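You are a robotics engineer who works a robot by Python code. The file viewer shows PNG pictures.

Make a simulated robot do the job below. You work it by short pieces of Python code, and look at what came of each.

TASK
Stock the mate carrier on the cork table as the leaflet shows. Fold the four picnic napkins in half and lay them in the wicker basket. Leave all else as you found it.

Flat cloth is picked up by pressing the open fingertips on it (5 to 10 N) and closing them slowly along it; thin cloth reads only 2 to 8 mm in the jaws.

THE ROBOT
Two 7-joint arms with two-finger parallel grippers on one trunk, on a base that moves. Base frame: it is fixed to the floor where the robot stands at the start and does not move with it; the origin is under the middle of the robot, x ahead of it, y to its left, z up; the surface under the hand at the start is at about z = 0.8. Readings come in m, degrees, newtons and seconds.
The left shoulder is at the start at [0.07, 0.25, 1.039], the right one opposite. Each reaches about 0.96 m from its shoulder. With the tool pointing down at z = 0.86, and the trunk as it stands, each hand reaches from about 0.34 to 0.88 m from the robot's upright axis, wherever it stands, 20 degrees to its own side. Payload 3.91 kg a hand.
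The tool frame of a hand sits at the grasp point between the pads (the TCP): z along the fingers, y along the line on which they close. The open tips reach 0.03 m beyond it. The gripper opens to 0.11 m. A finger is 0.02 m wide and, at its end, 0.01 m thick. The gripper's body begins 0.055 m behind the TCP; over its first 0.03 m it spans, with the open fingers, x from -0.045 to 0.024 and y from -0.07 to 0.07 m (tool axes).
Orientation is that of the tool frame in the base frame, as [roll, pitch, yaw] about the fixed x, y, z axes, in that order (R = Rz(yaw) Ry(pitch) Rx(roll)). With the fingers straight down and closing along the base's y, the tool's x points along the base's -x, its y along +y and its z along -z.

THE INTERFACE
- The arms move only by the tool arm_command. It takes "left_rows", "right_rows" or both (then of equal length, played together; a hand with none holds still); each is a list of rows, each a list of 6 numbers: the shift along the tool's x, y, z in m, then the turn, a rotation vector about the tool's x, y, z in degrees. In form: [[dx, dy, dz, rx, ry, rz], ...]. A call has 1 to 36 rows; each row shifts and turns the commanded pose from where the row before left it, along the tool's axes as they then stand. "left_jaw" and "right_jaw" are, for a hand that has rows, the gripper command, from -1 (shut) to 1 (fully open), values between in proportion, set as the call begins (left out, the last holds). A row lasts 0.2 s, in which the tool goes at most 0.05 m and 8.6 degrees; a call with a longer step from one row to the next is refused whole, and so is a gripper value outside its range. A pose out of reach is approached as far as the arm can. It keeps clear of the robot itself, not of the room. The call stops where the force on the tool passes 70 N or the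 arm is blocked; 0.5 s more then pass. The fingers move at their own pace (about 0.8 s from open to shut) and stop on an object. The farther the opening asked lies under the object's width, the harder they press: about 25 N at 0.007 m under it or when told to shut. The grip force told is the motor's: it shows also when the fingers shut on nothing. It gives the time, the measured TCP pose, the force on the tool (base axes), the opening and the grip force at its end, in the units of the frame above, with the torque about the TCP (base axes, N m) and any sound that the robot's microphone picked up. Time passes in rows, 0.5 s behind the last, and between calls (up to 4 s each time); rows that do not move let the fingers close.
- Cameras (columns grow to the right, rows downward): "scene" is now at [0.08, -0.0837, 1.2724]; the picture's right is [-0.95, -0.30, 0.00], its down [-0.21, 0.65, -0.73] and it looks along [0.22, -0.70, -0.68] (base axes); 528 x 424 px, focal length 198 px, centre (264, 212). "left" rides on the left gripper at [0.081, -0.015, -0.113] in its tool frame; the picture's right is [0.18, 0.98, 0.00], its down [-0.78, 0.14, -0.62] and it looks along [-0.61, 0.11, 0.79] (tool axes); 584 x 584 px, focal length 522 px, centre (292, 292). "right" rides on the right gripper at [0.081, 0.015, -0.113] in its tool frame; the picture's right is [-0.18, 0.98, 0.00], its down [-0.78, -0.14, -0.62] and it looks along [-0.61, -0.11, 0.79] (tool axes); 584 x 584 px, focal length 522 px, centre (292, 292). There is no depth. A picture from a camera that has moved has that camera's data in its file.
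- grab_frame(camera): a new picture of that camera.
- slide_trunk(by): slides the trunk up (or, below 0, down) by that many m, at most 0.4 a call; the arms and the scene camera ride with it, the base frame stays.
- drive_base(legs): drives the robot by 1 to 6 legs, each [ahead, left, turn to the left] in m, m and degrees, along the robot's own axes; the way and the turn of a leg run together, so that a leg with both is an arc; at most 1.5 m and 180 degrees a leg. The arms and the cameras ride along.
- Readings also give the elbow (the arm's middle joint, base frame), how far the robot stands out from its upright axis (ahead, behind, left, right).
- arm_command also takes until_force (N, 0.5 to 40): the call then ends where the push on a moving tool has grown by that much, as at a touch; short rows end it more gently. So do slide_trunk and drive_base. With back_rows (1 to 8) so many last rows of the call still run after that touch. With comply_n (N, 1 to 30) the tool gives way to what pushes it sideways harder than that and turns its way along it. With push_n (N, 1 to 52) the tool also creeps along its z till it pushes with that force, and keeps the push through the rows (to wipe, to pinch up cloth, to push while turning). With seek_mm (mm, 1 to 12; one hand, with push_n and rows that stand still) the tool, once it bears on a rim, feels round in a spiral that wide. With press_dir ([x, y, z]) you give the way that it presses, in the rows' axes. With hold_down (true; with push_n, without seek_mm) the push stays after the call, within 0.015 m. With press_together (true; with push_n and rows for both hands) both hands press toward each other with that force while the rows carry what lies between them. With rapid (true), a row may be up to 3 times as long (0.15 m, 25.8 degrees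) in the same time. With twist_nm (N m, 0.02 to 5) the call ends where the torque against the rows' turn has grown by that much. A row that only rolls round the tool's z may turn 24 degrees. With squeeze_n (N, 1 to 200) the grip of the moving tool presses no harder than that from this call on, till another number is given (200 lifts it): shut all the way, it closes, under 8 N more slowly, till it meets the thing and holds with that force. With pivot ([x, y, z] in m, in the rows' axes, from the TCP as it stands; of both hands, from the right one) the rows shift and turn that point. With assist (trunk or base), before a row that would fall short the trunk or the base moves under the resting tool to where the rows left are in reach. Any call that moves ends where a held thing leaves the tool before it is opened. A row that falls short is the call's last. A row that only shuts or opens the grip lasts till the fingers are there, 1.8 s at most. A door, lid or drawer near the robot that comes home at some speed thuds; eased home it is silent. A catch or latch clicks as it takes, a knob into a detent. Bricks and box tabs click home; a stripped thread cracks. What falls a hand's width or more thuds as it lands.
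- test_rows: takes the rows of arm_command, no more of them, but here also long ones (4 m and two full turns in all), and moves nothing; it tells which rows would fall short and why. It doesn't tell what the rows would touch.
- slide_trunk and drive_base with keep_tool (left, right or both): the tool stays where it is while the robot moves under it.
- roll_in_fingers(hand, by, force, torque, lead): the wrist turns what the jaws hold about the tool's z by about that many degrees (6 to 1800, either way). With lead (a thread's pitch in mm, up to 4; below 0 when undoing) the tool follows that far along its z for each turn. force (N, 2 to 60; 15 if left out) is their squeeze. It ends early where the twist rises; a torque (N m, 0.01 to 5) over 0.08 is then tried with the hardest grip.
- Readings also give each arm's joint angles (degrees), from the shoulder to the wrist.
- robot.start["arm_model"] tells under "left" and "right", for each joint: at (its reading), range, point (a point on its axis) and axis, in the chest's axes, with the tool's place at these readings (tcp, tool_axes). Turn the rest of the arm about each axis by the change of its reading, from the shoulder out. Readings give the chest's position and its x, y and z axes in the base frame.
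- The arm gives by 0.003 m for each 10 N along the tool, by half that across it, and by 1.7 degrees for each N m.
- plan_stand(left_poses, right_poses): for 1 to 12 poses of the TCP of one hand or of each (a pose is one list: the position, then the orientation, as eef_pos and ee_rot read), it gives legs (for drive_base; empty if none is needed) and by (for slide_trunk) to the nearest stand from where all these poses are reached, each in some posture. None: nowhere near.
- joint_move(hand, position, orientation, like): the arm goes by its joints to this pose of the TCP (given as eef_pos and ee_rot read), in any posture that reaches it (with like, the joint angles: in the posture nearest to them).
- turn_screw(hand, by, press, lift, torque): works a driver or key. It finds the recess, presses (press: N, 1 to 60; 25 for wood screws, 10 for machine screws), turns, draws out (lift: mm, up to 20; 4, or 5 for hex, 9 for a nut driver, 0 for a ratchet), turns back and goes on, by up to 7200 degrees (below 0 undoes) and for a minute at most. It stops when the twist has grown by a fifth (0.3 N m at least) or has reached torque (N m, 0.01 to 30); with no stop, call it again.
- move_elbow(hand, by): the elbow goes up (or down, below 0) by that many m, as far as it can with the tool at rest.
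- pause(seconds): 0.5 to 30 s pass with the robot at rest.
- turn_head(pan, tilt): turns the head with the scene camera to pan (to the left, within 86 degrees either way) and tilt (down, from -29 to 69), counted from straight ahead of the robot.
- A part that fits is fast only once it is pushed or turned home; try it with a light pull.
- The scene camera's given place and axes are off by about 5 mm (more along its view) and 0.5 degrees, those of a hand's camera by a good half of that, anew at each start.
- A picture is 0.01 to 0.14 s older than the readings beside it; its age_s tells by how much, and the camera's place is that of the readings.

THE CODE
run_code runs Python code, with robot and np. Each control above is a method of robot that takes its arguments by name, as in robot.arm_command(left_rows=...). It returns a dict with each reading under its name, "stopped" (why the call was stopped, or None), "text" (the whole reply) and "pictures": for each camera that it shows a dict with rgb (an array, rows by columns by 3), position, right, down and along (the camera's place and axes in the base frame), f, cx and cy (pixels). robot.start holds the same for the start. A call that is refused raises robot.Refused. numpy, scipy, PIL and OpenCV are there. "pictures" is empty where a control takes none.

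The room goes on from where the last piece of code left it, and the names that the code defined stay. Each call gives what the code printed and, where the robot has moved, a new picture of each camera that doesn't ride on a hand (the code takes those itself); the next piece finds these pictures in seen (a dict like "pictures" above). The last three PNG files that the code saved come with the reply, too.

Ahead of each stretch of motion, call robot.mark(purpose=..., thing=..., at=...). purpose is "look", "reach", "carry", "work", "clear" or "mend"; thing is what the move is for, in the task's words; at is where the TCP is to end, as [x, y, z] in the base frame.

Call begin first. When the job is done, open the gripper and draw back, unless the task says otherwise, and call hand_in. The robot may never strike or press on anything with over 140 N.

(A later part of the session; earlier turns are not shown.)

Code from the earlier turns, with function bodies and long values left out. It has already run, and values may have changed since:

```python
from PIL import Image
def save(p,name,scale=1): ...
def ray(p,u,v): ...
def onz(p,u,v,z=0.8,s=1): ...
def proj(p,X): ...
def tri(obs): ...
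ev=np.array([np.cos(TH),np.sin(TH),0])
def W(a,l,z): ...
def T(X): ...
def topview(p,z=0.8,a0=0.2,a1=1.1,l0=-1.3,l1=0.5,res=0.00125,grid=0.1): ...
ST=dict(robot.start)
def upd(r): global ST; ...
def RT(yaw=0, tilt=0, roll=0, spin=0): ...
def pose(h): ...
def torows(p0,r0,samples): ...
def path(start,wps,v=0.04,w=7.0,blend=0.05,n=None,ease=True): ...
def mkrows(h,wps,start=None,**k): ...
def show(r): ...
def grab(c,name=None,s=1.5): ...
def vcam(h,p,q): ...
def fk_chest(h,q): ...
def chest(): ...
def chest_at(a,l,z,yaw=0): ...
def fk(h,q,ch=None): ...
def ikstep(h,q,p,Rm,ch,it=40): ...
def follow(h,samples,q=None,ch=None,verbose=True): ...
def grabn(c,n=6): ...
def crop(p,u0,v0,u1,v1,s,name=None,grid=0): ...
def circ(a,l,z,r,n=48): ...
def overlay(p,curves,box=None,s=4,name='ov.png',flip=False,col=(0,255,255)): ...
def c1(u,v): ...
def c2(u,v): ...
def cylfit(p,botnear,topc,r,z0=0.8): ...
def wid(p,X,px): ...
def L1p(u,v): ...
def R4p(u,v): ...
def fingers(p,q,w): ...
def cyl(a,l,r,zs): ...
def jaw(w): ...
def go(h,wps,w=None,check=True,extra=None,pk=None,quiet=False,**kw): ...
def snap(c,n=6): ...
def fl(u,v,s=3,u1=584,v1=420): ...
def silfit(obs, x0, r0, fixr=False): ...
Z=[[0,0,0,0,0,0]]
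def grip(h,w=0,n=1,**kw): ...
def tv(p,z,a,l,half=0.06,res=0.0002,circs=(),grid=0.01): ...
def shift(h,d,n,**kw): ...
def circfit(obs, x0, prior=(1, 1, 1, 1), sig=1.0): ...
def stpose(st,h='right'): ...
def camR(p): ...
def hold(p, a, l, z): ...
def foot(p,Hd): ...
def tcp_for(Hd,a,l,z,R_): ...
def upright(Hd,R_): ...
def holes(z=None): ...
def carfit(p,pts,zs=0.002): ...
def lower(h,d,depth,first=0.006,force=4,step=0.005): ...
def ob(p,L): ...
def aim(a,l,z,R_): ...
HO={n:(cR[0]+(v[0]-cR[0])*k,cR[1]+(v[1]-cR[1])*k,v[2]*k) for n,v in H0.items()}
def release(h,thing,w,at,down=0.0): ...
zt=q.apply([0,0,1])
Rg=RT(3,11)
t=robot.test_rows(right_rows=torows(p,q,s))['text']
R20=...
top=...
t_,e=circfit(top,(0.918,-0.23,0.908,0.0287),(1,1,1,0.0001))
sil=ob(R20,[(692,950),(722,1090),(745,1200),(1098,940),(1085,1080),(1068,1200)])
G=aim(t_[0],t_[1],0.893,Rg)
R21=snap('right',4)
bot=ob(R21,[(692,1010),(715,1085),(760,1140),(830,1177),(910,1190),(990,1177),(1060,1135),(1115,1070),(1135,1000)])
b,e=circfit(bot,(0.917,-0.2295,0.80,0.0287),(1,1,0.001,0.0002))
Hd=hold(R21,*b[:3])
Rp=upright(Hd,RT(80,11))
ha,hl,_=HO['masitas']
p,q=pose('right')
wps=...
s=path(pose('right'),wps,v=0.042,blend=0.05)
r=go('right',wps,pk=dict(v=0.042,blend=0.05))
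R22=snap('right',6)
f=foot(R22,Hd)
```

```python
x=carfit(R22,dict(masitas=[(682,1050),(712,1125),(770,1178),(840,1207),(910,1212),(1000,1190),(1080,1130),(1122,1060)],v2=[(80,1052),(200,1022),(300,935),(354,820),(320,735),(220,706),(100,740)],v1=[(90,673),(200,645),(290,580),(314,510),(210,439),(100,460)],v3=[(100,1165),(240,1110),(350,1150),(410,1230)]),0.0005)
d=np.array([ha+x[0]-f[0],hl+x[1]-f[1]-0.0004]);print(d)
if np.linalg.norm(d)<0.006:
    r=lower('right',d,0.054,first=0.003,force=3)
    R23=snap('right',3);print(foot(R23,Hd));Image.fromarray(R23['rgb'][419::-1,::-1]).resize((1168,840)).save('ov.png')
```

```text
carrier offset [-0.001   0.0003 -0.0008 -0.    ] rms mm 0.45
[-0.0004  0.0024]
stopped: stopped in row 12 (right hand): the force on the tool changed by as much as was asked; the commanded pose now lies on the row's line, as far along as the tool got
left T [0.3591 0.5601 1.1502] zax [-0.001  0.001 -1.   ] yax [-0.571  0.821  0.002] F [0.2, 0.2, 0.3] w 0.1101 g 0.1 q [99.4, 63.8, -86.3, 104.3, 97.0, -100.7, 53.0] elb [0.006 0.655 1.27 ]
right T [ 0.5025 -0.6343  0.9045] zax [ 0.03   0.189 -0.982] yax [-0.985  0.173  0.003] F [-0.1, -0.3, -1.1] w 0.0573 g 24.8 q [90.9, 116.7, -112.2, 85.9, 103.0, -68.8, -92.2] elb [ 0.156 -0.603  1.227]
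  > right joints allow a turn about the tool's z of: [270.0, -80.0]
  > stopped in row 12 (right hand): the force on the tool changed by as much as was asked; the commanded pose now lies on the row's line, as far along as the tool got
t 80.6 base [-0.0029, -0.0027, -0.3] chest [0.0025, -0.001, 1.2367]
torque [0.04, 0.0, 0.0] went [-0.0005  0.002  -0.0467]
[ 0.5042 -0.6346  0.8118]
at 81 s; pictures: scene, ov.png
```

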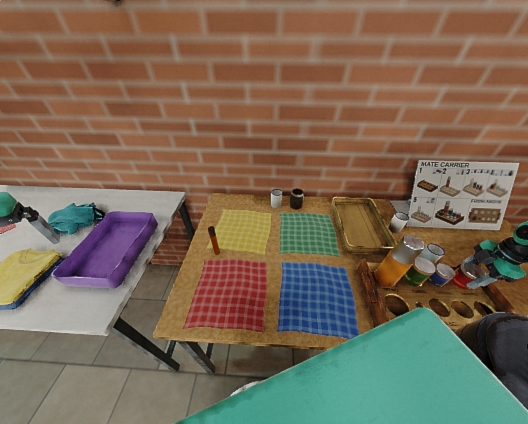

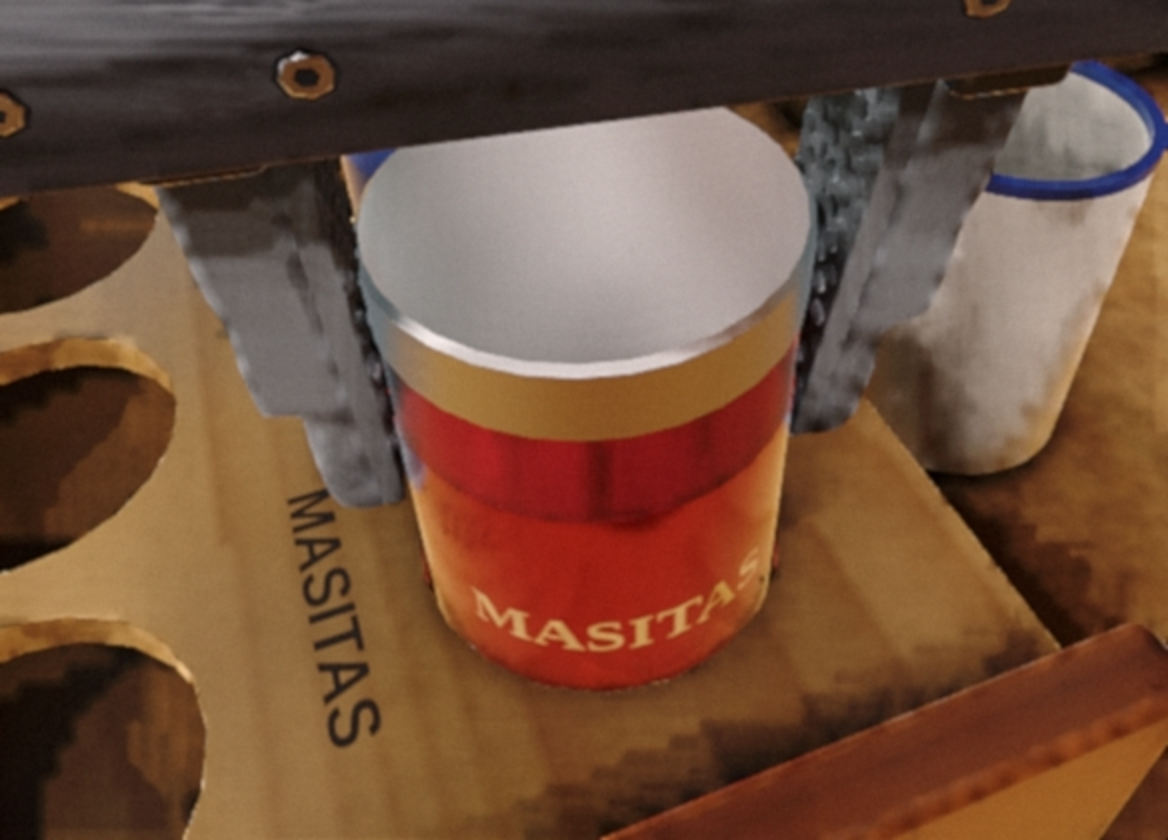

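```python
p,q=pose('right');zt=q.apply([0,0,1])
Rg=RT(8,15);G=W(0.934,-0.109,0.876)
wps=[(p-0.11*zt,q),(W(0.68,-0.50,1.04),RT(45,12)),(W(0.84,-0.22,1.01),RT(15,15)),(G-0.095*Rg.apply([0,0,1]),Rg)]
s=path(pose('right'),wps+[(G,Rg)],v=0.045);qq,e=follow('right',s);t=robot.test_rows(right_rows=torows(p,q,s))['text'];print(len(s),t)
for yw in (15,30,45):
    s2=path((G,Rg),[(W(0.90,-0.13,0.97),Rg),(W(0.62,-0.33,1.14),RT(yw,15)),(W(0.42,-0.383,1.14),RT(yw,15)),(W(0.41,-0.383,1.05),RT(yw,15)),(W(0.41,-0.383,0.886),RT(yw,15))])
    follow('right',s2,qq)
if 'every row' in t:
    release('right','the red biscuit tin',0.074,p-0.07*zt,down=0.0015)
    robot.mark(purpose="reach",thing="the mate gourd",at=list(G))
    r=go('right',wps,w=0.092,pk=dict(v=0.045))
    R24=snap('right',6)
    overlay(R24,cyl(0.934,-0.109,0.0345,[0.84])+cyl(0.934,-0.109,0.029,[0.887]),(0,0,584,420),3,'ov.png',flip=True);
```

```text
right [ 76.  31. -91.  33.  86. -61.  18.] err 0.0002 elbow [ 0.55  -0.244  1.152]
23 every row is in reach
right [ 106.  133. -131.  136.   56.  -65.   20.] err 0.0001 elbow [ 0.05  -0.577  1.151]
right [ 106.  133. -130.  135.   62.  -63.    1.] err 0.0001 elbow [ 0.049 -0.577  1.154]
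right [ 105.  132. -129.  133.   68.  -63.  -17.] err 0.0001 elbow [ 0.055 -0.58   1.16 ]
open 0.0744 [0.2, -0.3, 0.1] None
stopped: None
left T [0.3586 0.5612 1.1499] zax [-0.  0. -1.] yax [-0.571  0.821  0.   ] F [0.2, 0.2, 0.1] w 0.1101 g 0.0 q [99.7, 64.1, -86.1, 104.7, 97.3, -101.0, 53.2] elb [0.003 0.655 1.268]
right T [ 0.9085 -0.1112  0.9694] zax [ 0.255  0.033 -0.966] yax [-0.142  0.99  -0.003] F [0.3, -0.1, 0.0] w 0.0924 g 0.1 q [84.2, 42.4, -91.8, 54.7, 82.3, -69.5, 29.1] elb [ 0.545 -0.317  1.203]
  > right joints allow a turn about the tool's z of: [140.0, -200.0]
t 86.7 base [-0.0029, -0.0027, -0.3] chest [0.0052, 0.0001, 1.2343]
at 87 s; pictures: scene, ov.png
```

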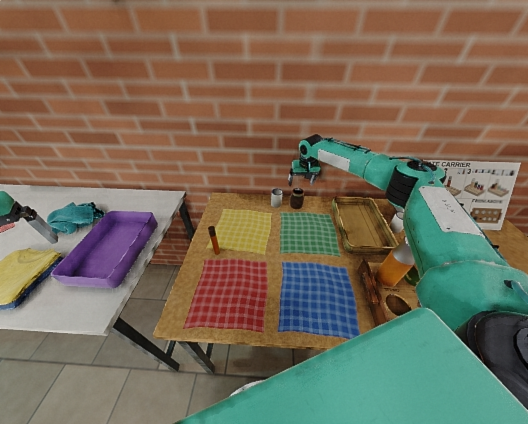

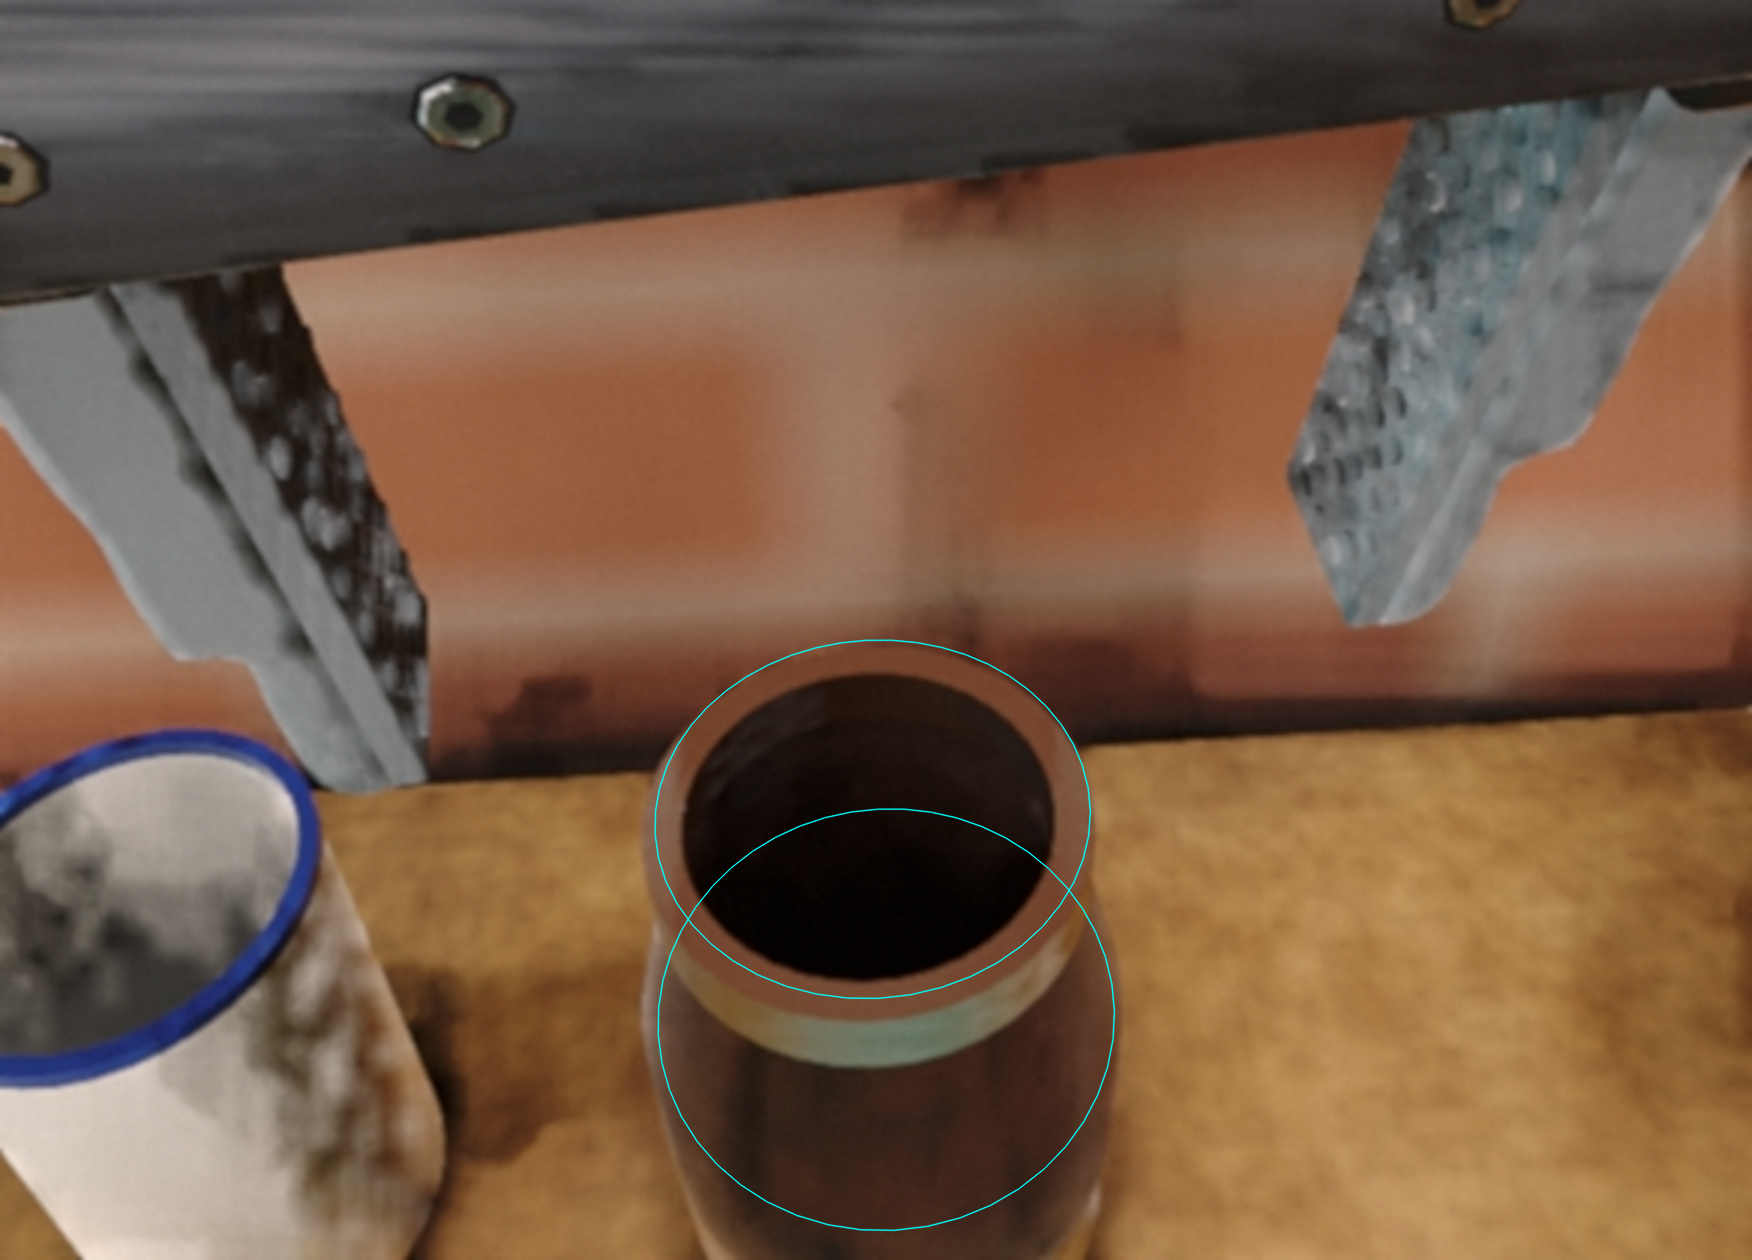

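```python
o24=ob(R24,[(644,830),(668,745),(760,675),(870,648),(985,665),(1065,730),(1093,820),(1070,915),(980,995),(870,1021),(760,998),(675,930)])
o20=ob(R20,[(10,745),(90,730),(170,742),(225,790),(240,860),(205,955),(120,1040),(10,1098)])
g,e=circfit(o24+o20,(0.932,-0.108,0.889,0.0296));print(g,e)
i24=ob(R24,[(683,830),(740,710),(875,675),(1000,715),(1055,820),(1000,935),(865,981),(735,940)]);print(circfit(i24,(0.932,-0.108,g[2],0.025),(1,1,1e-5,1)))
def prof(p,L,c):
    for u,v in L:
        d=ray(p,*fl(u,v));w=W(c[0],c[1],0)[:2]-p['position'][:2];t=(w@d[:2])/(d[:2]@d[:2]);X=p['position']+t*d
        print(round(X[2],4),round(np.linalg.norm(X[:2]-W(c[0],c[1],0)[:2]),4),end=' | ')
    print()
prof(R24,[(652,930),(642,1000),(645,1060),(665,1140),(685,1205),(703,1255)],g)
prof(R24,[(1098,890),(1118,960),(1121,1020),(1116,1100),(1106,1180),(1095,1250)],g)
prof(R20,[(262,850),(312,888),(352,965),(395,1055),(412,1130),(400,1205)],g)
prof(R21,[(20,535),(90,600),(150,715),(210,830),(245,920),(230,1020),(170,1120)],g)
cu=ob(R24,[(10,790),(100,745),(190,730),(280,755),(320,830),(290,935),(200,1020),(100,1073),(20,1088)]);print(circfit(cu,(0.93,-0.005,0.881,0.0276),(1,1,0.001,0.0002)))
```

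```text
[ 0.931  -0.1087  0.8874  0.0296] 1.66
(array([ 0.9317, -0.1083,  0.8874,  0.0247]), 0.9)
0.8765 0.0307 | 0.863 0.034 | 0.8493 0.0355 | 0.8267 0.0355 | 0.8054 0.0349 | 0.7868 0.0339 | 
0.8775 0.0304 | 0.8635 0.0338 | 0.8493 0.035 | 0.8276 0.0354 | 0.8025 0.035 | 0.7773 0.0343 | 
0.8702 0.0297 | 0.8564 0.0337 | 0.8318 0.034 | 0.7992 0.0338 | 0.7709 0.0307 | 0.7455 0.0224 | 
0.8641 0.0311 | 0.8514 0.034 | 0.8294 0.0336 | 0.8037 0.0331 | 0.7815 0.0313 | 0.7604 0.0228 | 0.7466 0.0087 | 
(array([ 0.9305, -0.006 ,  0.8808,  0.0276]), 0.43)
at 87 s; pictures: none, as the robot has not moved
```

```python
G=aim(0.9315,-0.1083,0.8755,Rg)-0.005*RT(8,0).apply([-1,0,0]);print(T(G))
robot.mark(purpose="reach",thing="the mate gourd",at=list(G))
r=go('right',[(G,Rg)],w=0.085,pk=dict(v=0.03),quiet=True);print(r['stopped'],ST['right_wrist_force'],T(pose('right')[0]))
r=grip('right');print(ST['right_ft_torque'])
R25=snap('right',4)
overlay(R25,cyl(0.9315,-0.1083,0.0296,[0.8874])+cyl(0.9315,-0.1083,0.0347,[0.81]),(0,0,584,420),3,'ov.png',flip=True);
```

```text
[ 0.9264 -0.108   0.8755]
None [0.3, -0.2, 0.1] [ 0.9271 -0.1087  0.8748]
stopped: None
left T [0.3588 0.5613 1.1497] zax [-0.  0. -1.] yax [-0.571  0.821  0.   ] F [0.1, -0.1, 0.2] w 0.1101 g 0.0 q [99.5, 64.1, -86.2, 104.8, 97.1, -100.7, 53.2] elb [0.004 0.655 1.27 ]
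right T [ 0.927  -0.1084  0.8748] zax [ 0.26   0.037 -0.965] yax [-0.134  0.991  0.002] F [0.6, -0.3, 0.5] w 0.0693 g 24.7 q [75.9, 34.9, -90.7, 39.9, 83.3, -61.1, 22.8] elb [ 0.549 -0.269  1.154]
  > right joints allow a turn about the tool's z of: [150.0, -190.0]
t 89.4 base [-0.0029, -0.0027, -0.3] chest [0.0052, 0.0001, 1.2365]
[-0.03, -0.01, 0.0]
at 89 s; pictures: scene, ov.png
```

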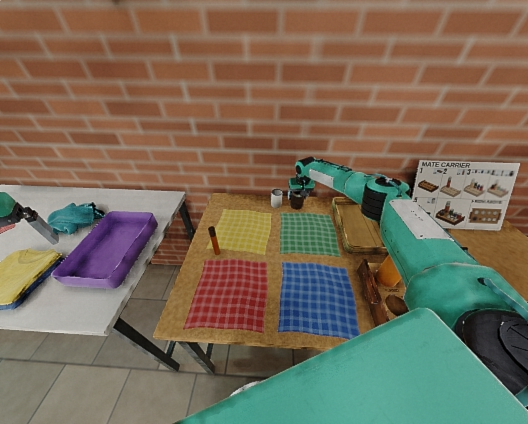

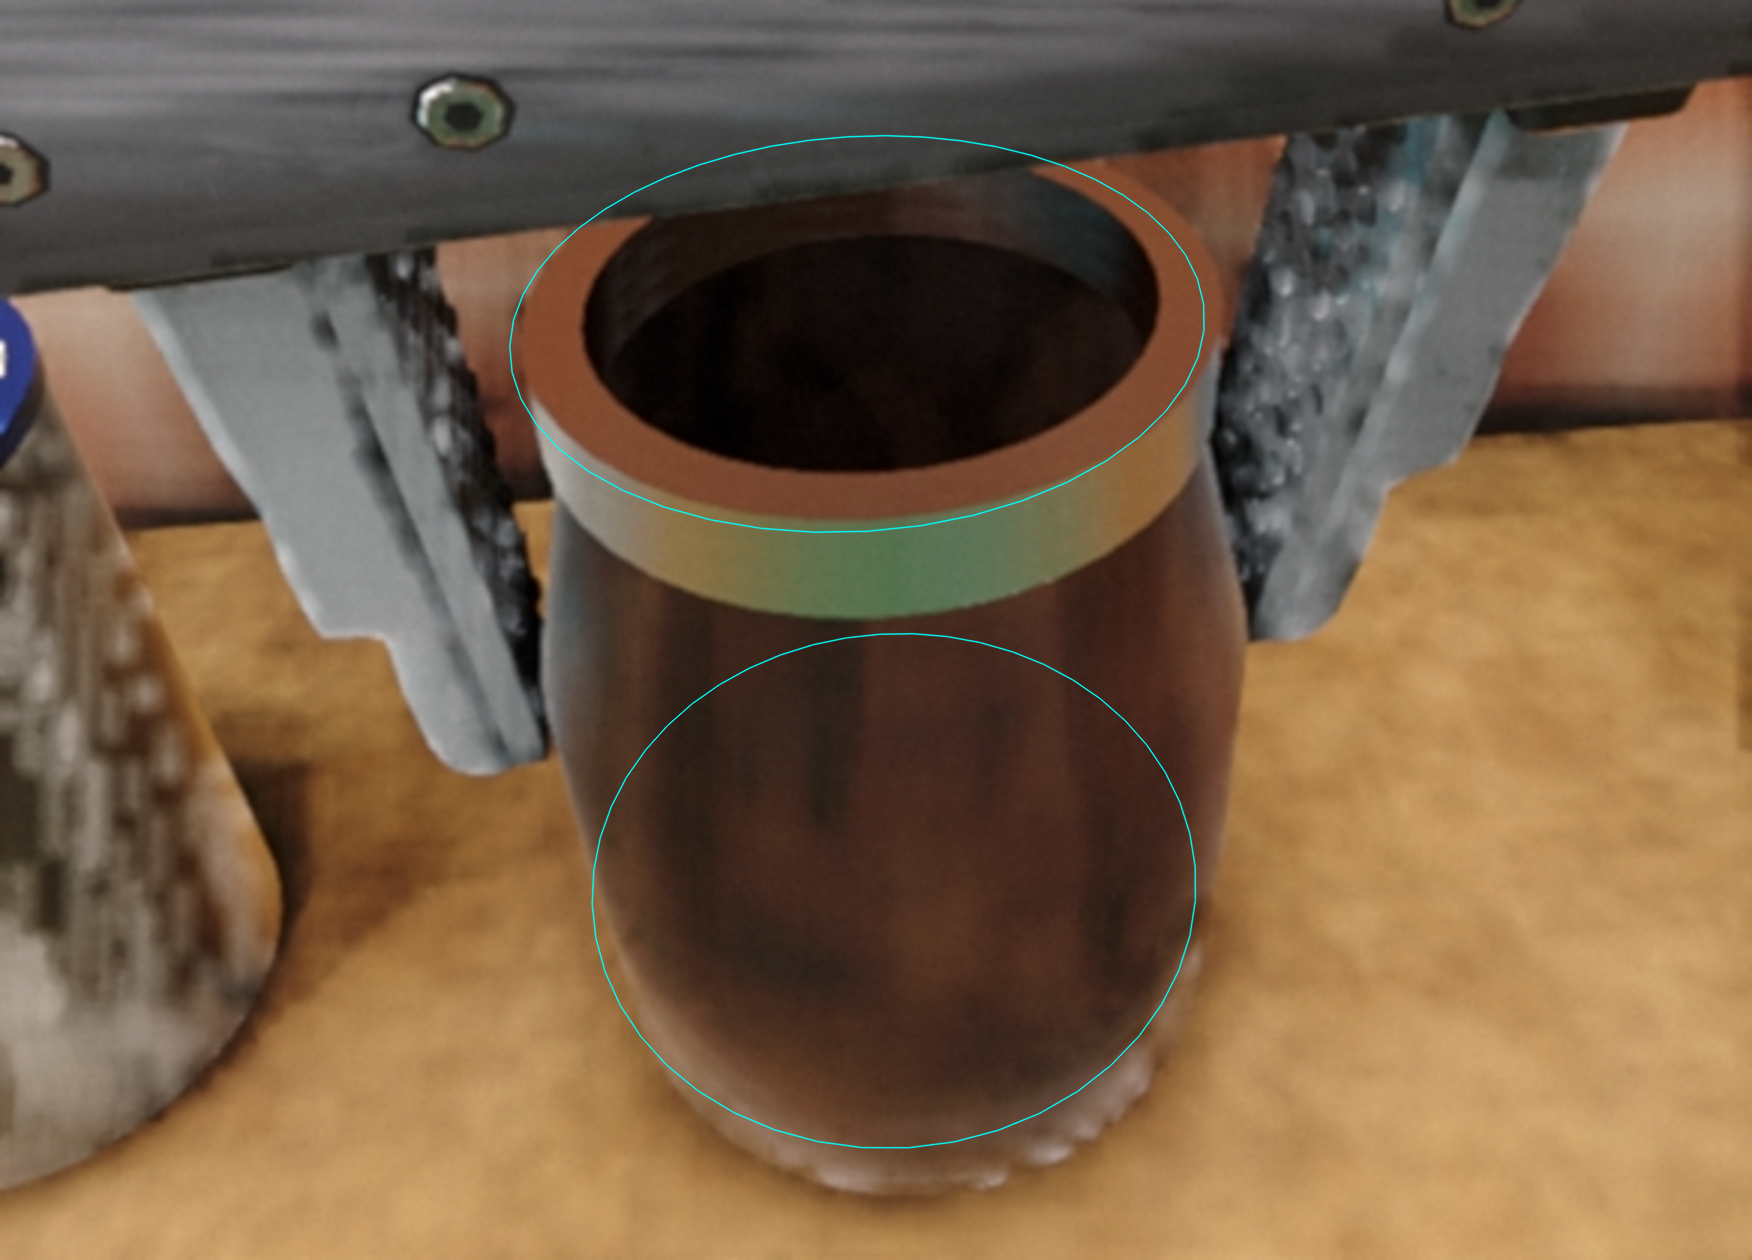

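```python
sil=ob(R25,[(555,750),(577,825),(600,895),(1243,680),(1228,790),(1212,895)]);c,res=silfit(sil,(0.9315,-0.109),0.0348,True);print(c,res)
rim=ob(R25,[(523,340),(560,445),(660,497),(840,520),(1020,487),(1160,405),(1223,300),(1150,195),(570,240)]);print(circfit(rim,(0.9315,-0.109,0.888,0.0297),(1,1,1,0.0002)))
bot=ob(R25,[(620,960),(660,1050),(720,1125),(800,1175),(900,1195),(1000,1183),(1100,1135),(1170,1050),(1203,950)]);b,e=circfit(bot,(*c,0.803,0.0348),(1,1,0.002,0.0003));print(b,e)
Hd=hold(R25,b[0],b[1],0.800);zb=b[2]-0.8;rb=b[3]
Rp=upright(Hd,RT(28,15));ha,hl,_=HO['mate']
p,q=pose('right')
wps=[(p+[0,0,0.06]-0.012*ev,q),tcp_for(Hd,0.63,-0.325,1.065,RT(22,15)),tcp_for(Hd,0.44,-0.383,1.075,Rp),tcp_for(Hd,ha-0.004,hl,1.02,Rp),tcp_for(Hd,ha,hl,0.860,Rp)]
s=path(pose('right'),wps,v=0.042,blend=0.05);print(len(s));follow('right',s)
print([np.round(T(pp+rr_.apply(Hd['t'])),3).tolist() for pp,rr_ in s[9:20]])
robot.mark(purpose="carry",thing="the mate gourd",at=list(tcp_for(Hd,ha,hl,0.81,Rp)[0]))
r=go('right',wps,pk=dict(v=0.042,blend=0.05))
R26=snap('right',6);f=foot(R26,Hd);print(f)
overlay(R26,holes()+cyl(f[0],f[1],rb,[f[2]+zb]),(0,0,584,420),3,'ov.png',flip=True);
```

```text
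[ 0.931  -0.1098] [ 0.32  0.08 -0.41  0.03  0.06 -0.09]
(array([ 0.932 , -0.1091,  0.888 ,  0.0297]), 2.39)
[ 0.9315 -0.1104  0.8003  0.0345] 1.21
24
right [ 105.  136. -121.  139.   68.  -70.    1.] err 0.0001 elbow [ 0.032 -0.57   1.157]
[[0.705, -0.269, 1.012], [0.677, -0.29, 1.032], [0.648, -0.311, 1.052], [0.616, -0.329, 1.065], [0.578, -0.341, 1.068], [0.539, -0.353, 1.07], [0.501, -0.364, 1.072], [0.462, -0.376, 1.074], [0.431, -0.383, 1.059], [0.412, -0.383, 1.025], [0.407, -0.383, 0.986]]
stopped: None
left T [0.3589 0.5608 1.1499] zax [-0.  0. -1.] yax [-0.571  0.821  0.   ] F [0.2, 0.2, 0.6] w 0.1101 g 0.0 q [99.2, 63.8, -86.1, 104.3, 97.0, -100.7, 53.0] elb [0.005 0.655 1.269]
right T [ 0.4057 -0.3834  0.9336] zax [ 0.234  0.122 -0.965] yax [-0.469  0.883 -0.002] F [0.3, -0.1, -1.0] w 0.0693 g 25.0 q [99.7, 134.5, -119.0, 139.0, 67.6, -65.7, 3.4] elb [ 0.038 -0.579  1.182]
  > right joints allow a turn about the tool's z of: [180.0, -190.0]
t 94.6 base [-0.0029, -0.0027, -0.3] chest [0.0021, -0.0002, 1.2366]
[ 0.4106 -0.3843  0.859 ]
at 95 s; pictures: scene, ov.png
```

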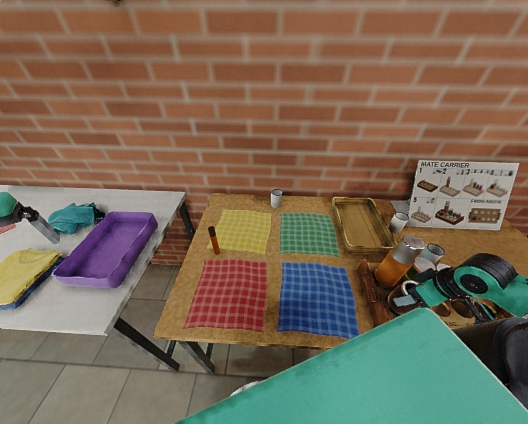

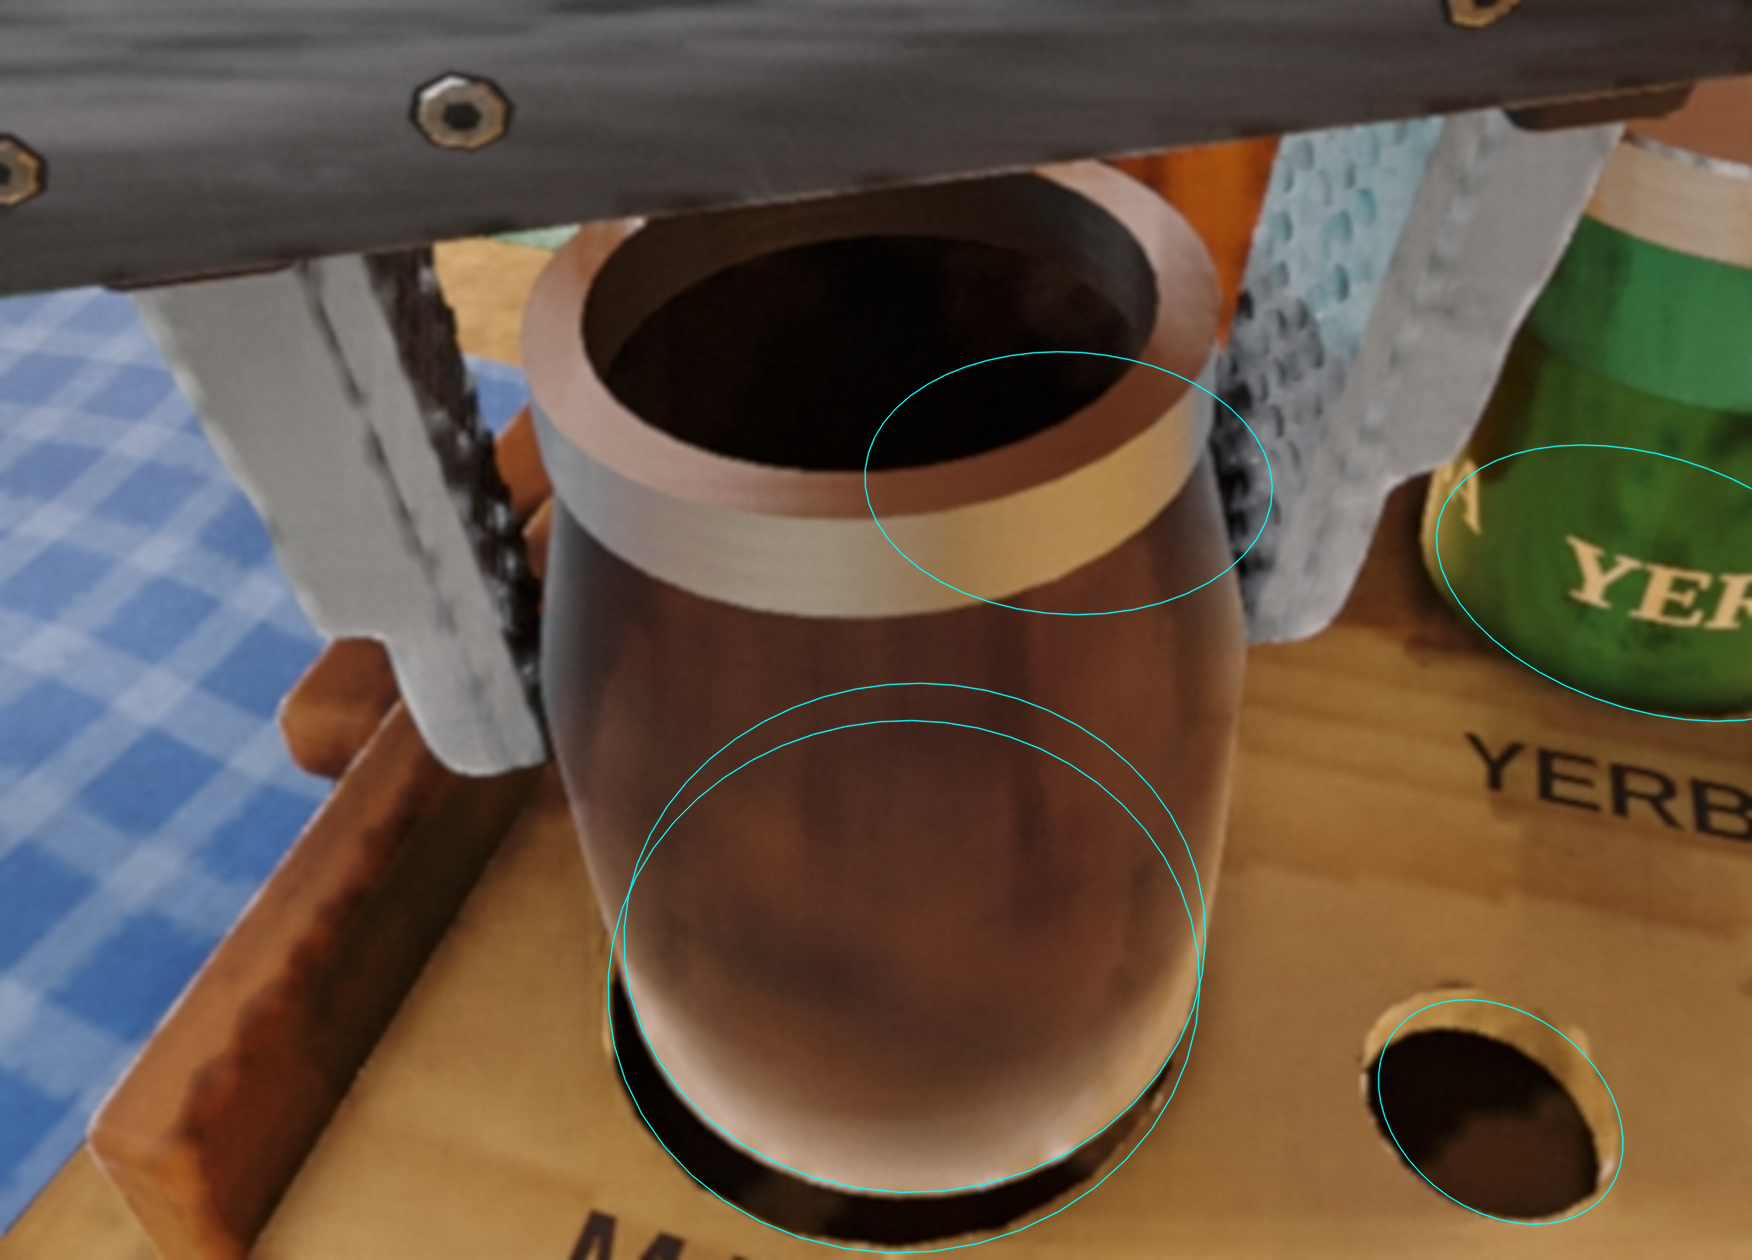

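```python
x=carfit(R26,dict(mate=[(603,1020),(640,1115),(710,1190),(800,1233),(900,1246),(1010,1228),(1100,1170),(1160,1100)],bomb=[(1362,1075),(1390,1010),(1460,988),(1540,1005),(1600,1075),(1614,1165),(1580,1210),(1520,1218),(1440,1190),(1385,1135)]),0.0005)
d=np.array([ha+x[0]-f[0],hl+x[1]-f[1]]);print(d)
if np.linalg.norm(d)<0.006:
    r=lower('right',d,0.053,first=0.003,force=3)
    R27=snap('right',3);print(foot(R27,Hd));Image.fromarray(R27['rgb'][419::-1,::-1]).resize((1168,840)).save('ov.png')
```

```text
carrier offset [0.001  0.001  0.0001 0.0006] rms mm 0.26
[0.0009 0.0027]
stopped: stopped in row 11 (right hand): the force on the tool changed by as much as was asked; the commanded pose now lies on the row's line, as far along as the tool got
left T [0.3588 0.5608 1.1499] zax [-0.  0. -1.] yax [-0.571  0.821  0.   ] F [0.3, 0.1, 0.1] w 0.1101 g 0.1 q [99.2, 63.8, -86.1, 104.3, 96.9, -100.7, 53.0] elb [0.005 0.655 1.27 ]
right T [ 0.4074 -0.3806  0.8873] zax [ 0.234  0.123 -0.965] yax [-0.471  0.882 -0.002] F [0.5, -0.1, -0.6] w 0.0693 g 25.0 q [97.6, 130.3, -127.6, 135.7, 60.6, -57.0, 7.4] elb [ 0.063 -0.589  1.193]
  > right joints allow a turn about the tool's z of: [180.0, -350.0]
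  > stopped in row 11 (right hand): the force on the tool changed by as much as was asked; the commanded pose now lies on the row's line, as far along as the tool got
t 97.5 base [-0.0029, -0.0027, -0.3] chest [0.002, -0.0002, 1.237]
torque [0.02, 0.02, 0.0] went [ 0.0016  0.0028 -0.0463]
[ 0.4119 -0.3813  0.8126]
at 97 s; pictures: scene, ov.png
```

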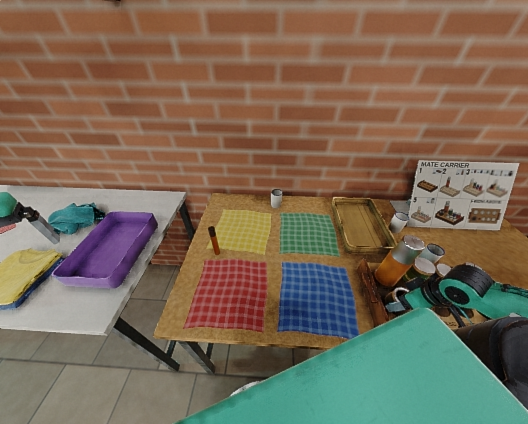

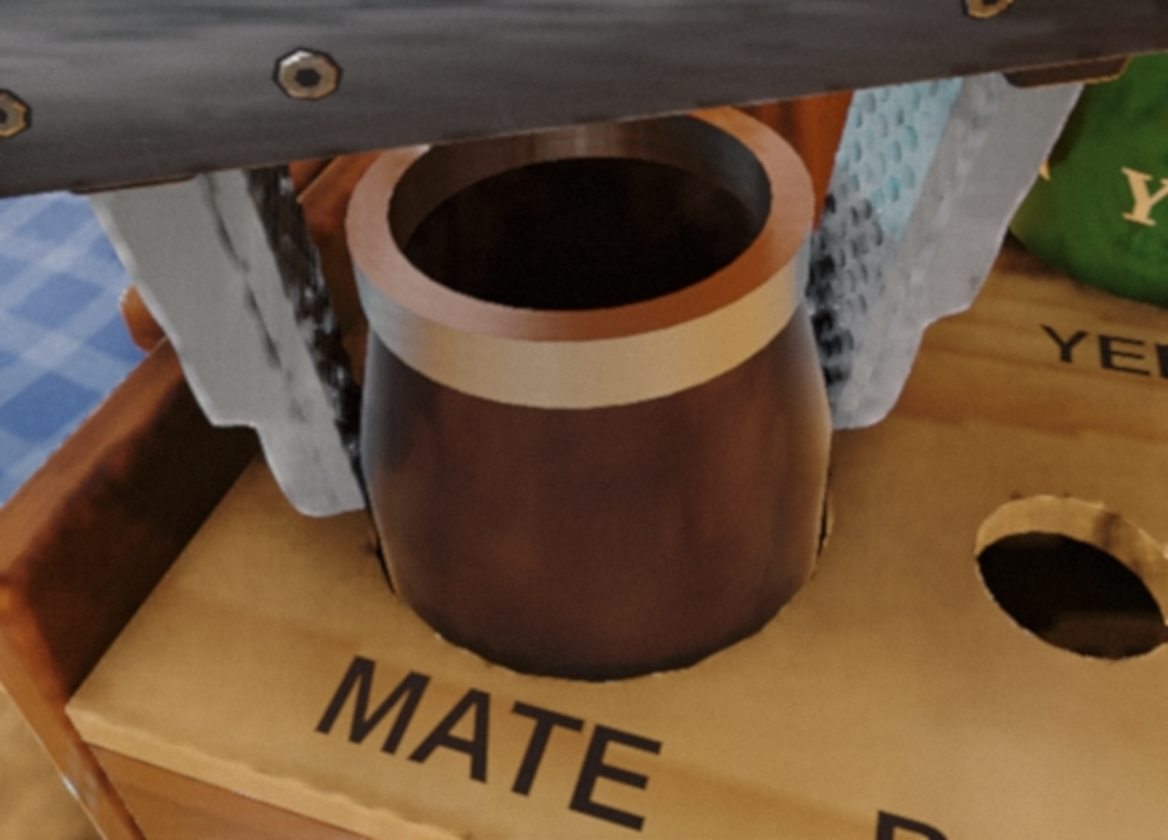

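```python
p,q=pose('right');zt=q.apply([0,0,1])
Rg=RT(50,6);G=W(0.613,0.236,0.92)
wps=[(p+[0,0,0.10]-0.004*ev,q),(W(0.41,-0.385,1.12),q),(W(0.54,-0.28,1.12),RT(36,10)),(W(0.59,0.14,1.06),Rg),(G-0.10*Rg.apply([0,0,1]),Rg)]
s=path(pose('right'),wps+[(G,Rg)],v=0.045,blend=0.04);qq,e=follow('right',s);t=robot.test_rows(right_rows=torows(p,q,s))['text'];print(len(s),t)
if 'every row' in t:
    release('right','the mate gourd',0.079,p+[0,0,0.1],down=0.0015)
    robot.mark(purpose="reach",thing="the bombilla tube",at=list(G))
    r=go('right',wps,pk=dict(v=0.045,blend=0.04))
    R28=snap('right',6)
    overlay(R28,cyl(0.613,0.236,0.0115,[0.8,0.947]),(0,0,584,420),3,'ov.png',flip=True);
```

```text
right [ 77.  17. -90.  78.  75. -79.  35.] err 0.0 elbow [ 0.547 -0.143  1.152]
25 every row is in reach
open 0.0792 [0.2, 0.0, -0.1] None
stopped: None
left T [0.3583 0.562  1.1494] zax [-0.  0. -1.] yax [-0.571  0.821  0.   ] F [0.2, 0.0, 0.3] w 0.1101 g 0.0 q [99.7, 63.9, -85.8, 104.6, 97.3, -101.3, 53.3] elb [0.003 0.655 1.267]
right T [0.6058 0.2287 1.0185] zax [ 0.064  0.078 -0.995] yax [-0.765  0.644  0.002] F [0.2, -0.2, 0.2] w 0.0792 g 0.1 q [84.9, 19.6, -86.0, 85.1, 81.3, -87.2, 38.5] elb [ 0.559 -0.159  1.2  ]
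  > right joints allow a turn about the tool's z of: [150.0, -210.0]
t 104.0 base [-0.0029, -0.0027, -0.3] chest [0.0051, 0.0015, 1.2321]
at 104 s; pictures: scene, ov.png
```

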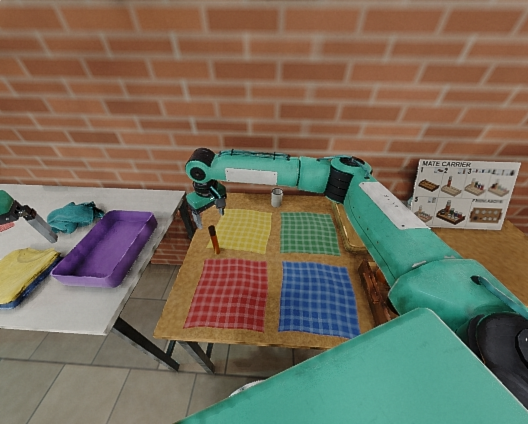

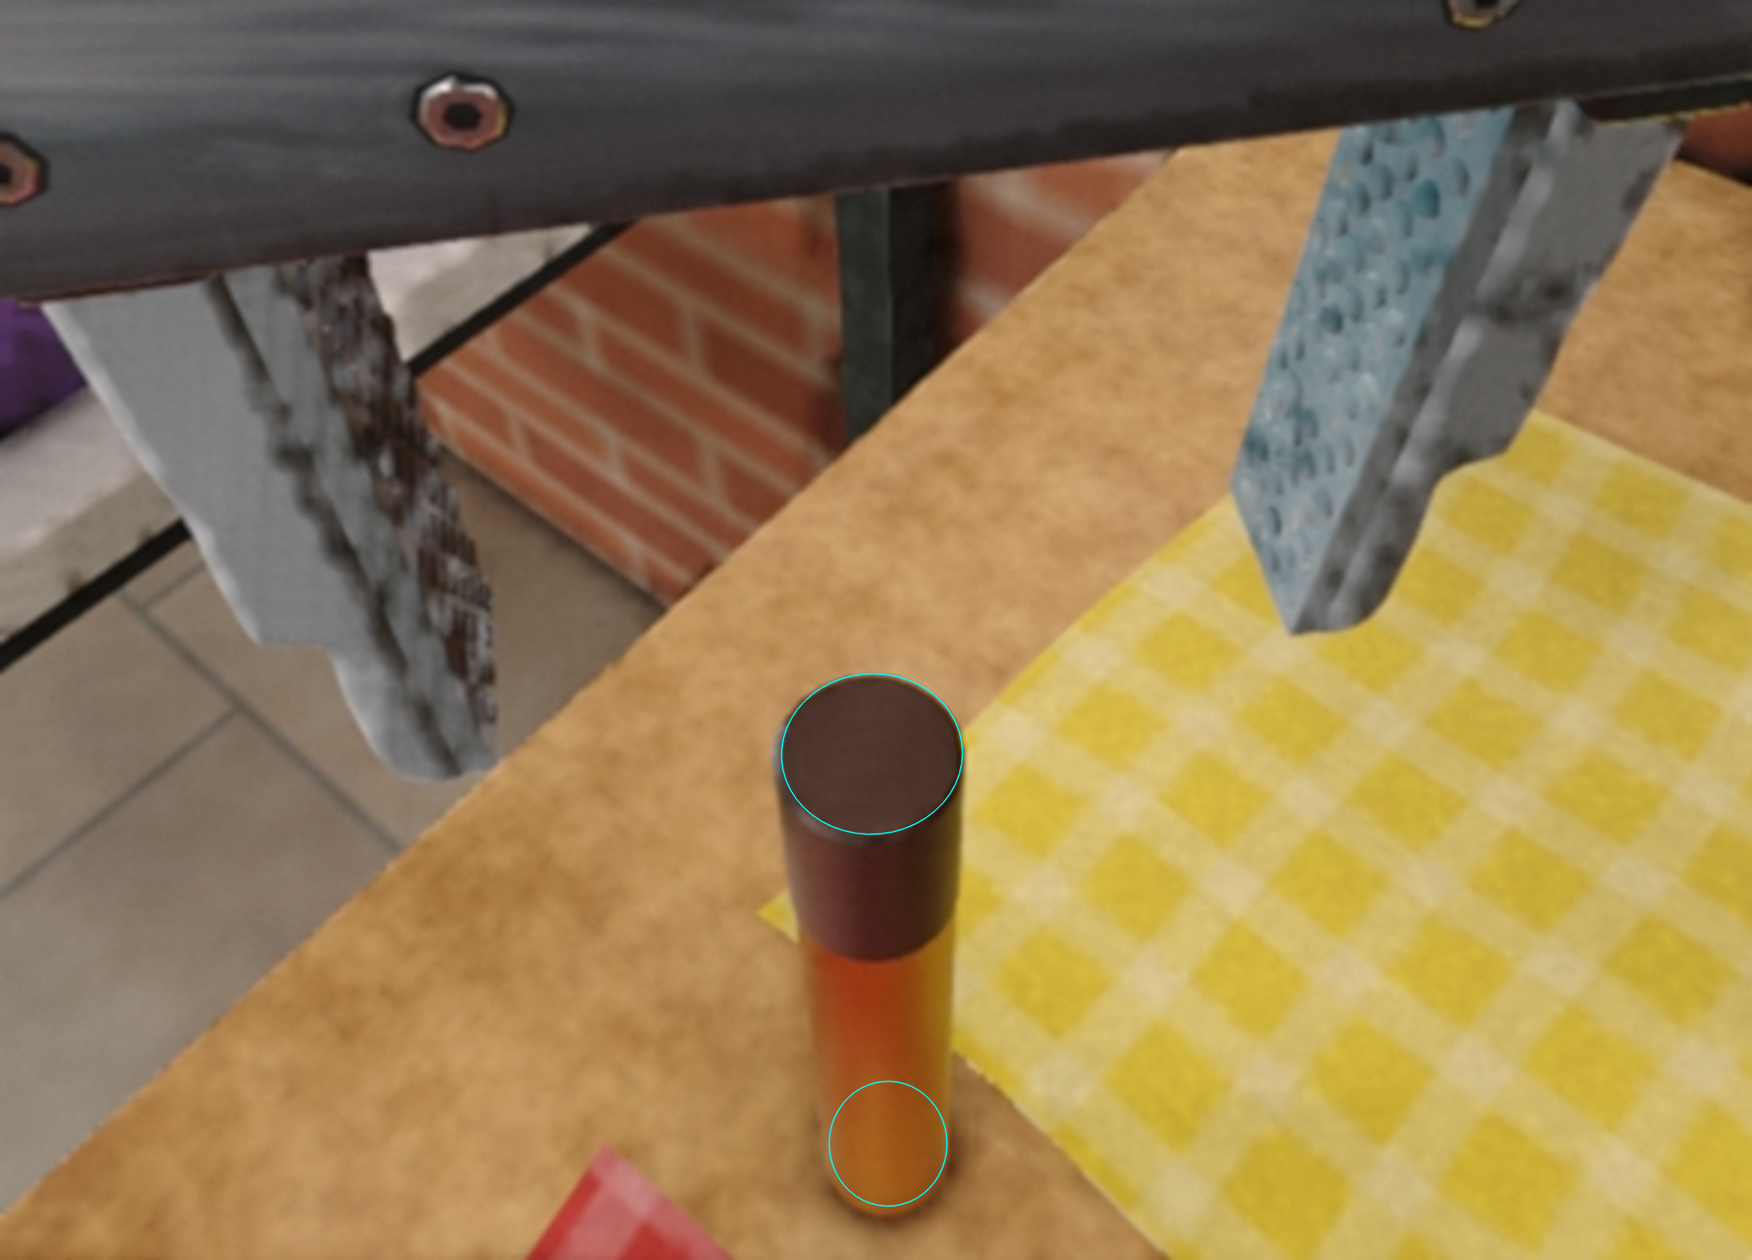

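```python
bot=ob(R28,[(826,1160),(845,1200),(888,1219),(930,1200),(950,1155)]);b,e=circfit(bot,(0.613,0.236,0.8,0.0118),(1,1,0.0005,0.0005));print(b,e)
top=ob(R28,[(777,755),(800,700),(872,674),(940,700),(965,755),(935,820),(868,842),(800,815)]);t_,e=circfit(top,(b[0],b[1],0.947,0.012),(0.0005,0.0005,1,1));print(t_,e)
G=aim(t_[0],t_[1],0.921,Rg);print(T(G))
robot.mark(purpose="reach",thing="the bombilla tube",at=list(G))
r=go('right',[(G,Rg)],w=0.046,pk=dict(v=0.03),quiet=True);print(r['stopped'],ST['right_wrist_force'],T(pose('right')[0]))
r=grip('right');print(ST['right_ft_torque'])
R29=snap('right',4)
overlay(R29,cyl(t_[0],t_[1],t_[3],[t_[2]])+cyl(b[0],b[1],b[3],[0.8]),(0,0,584,420),3,'ov.png',flip=True);
```

```text
[0.6116 0.235  0.8    0.0119] 0.18
[0.6116 0.235  0.9491 0.0119] 0.28
[0.6108 0.2356 0.921 ]
None [0.0, -0.1, 0.1] [0.6112 0.2356 0.9206]
stopped: None
left T [0.3584 0.5621 1.1494] zax [-0.  0. -1.] yax [-0.571  0.821  0.   ] F [0.0, 0.2, 0.5] w 0.1101 g 0.1 q [99.1, 64.1, -85.8, 104.9, 96.9, -100.7, 53.3] elb [0.003 0.655 1.27 ]
right T [0.6108 0.2349 0.9204] zax [ 0.07   0.078 -0.995] yax [-0.767  0.642 -0.003] F [0.5, 0.0, 0.0] w 0.0234 g 24.3 q [77.5, 17.7, -90.2, 80.3, 74.9, -79.2, 36.8] elb [ 0.55  -0.148  1.154]
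  > right joints allow a turn about the tool's z of: [140.0, -210.0]
t 106.3 base [-0.0029, -0.0027, -0.3] chest [0.0052, 0.0016, 1.2382]
[0.0, 0.01, 0.0]
at 106 s; pictures: scene, ov.png
```

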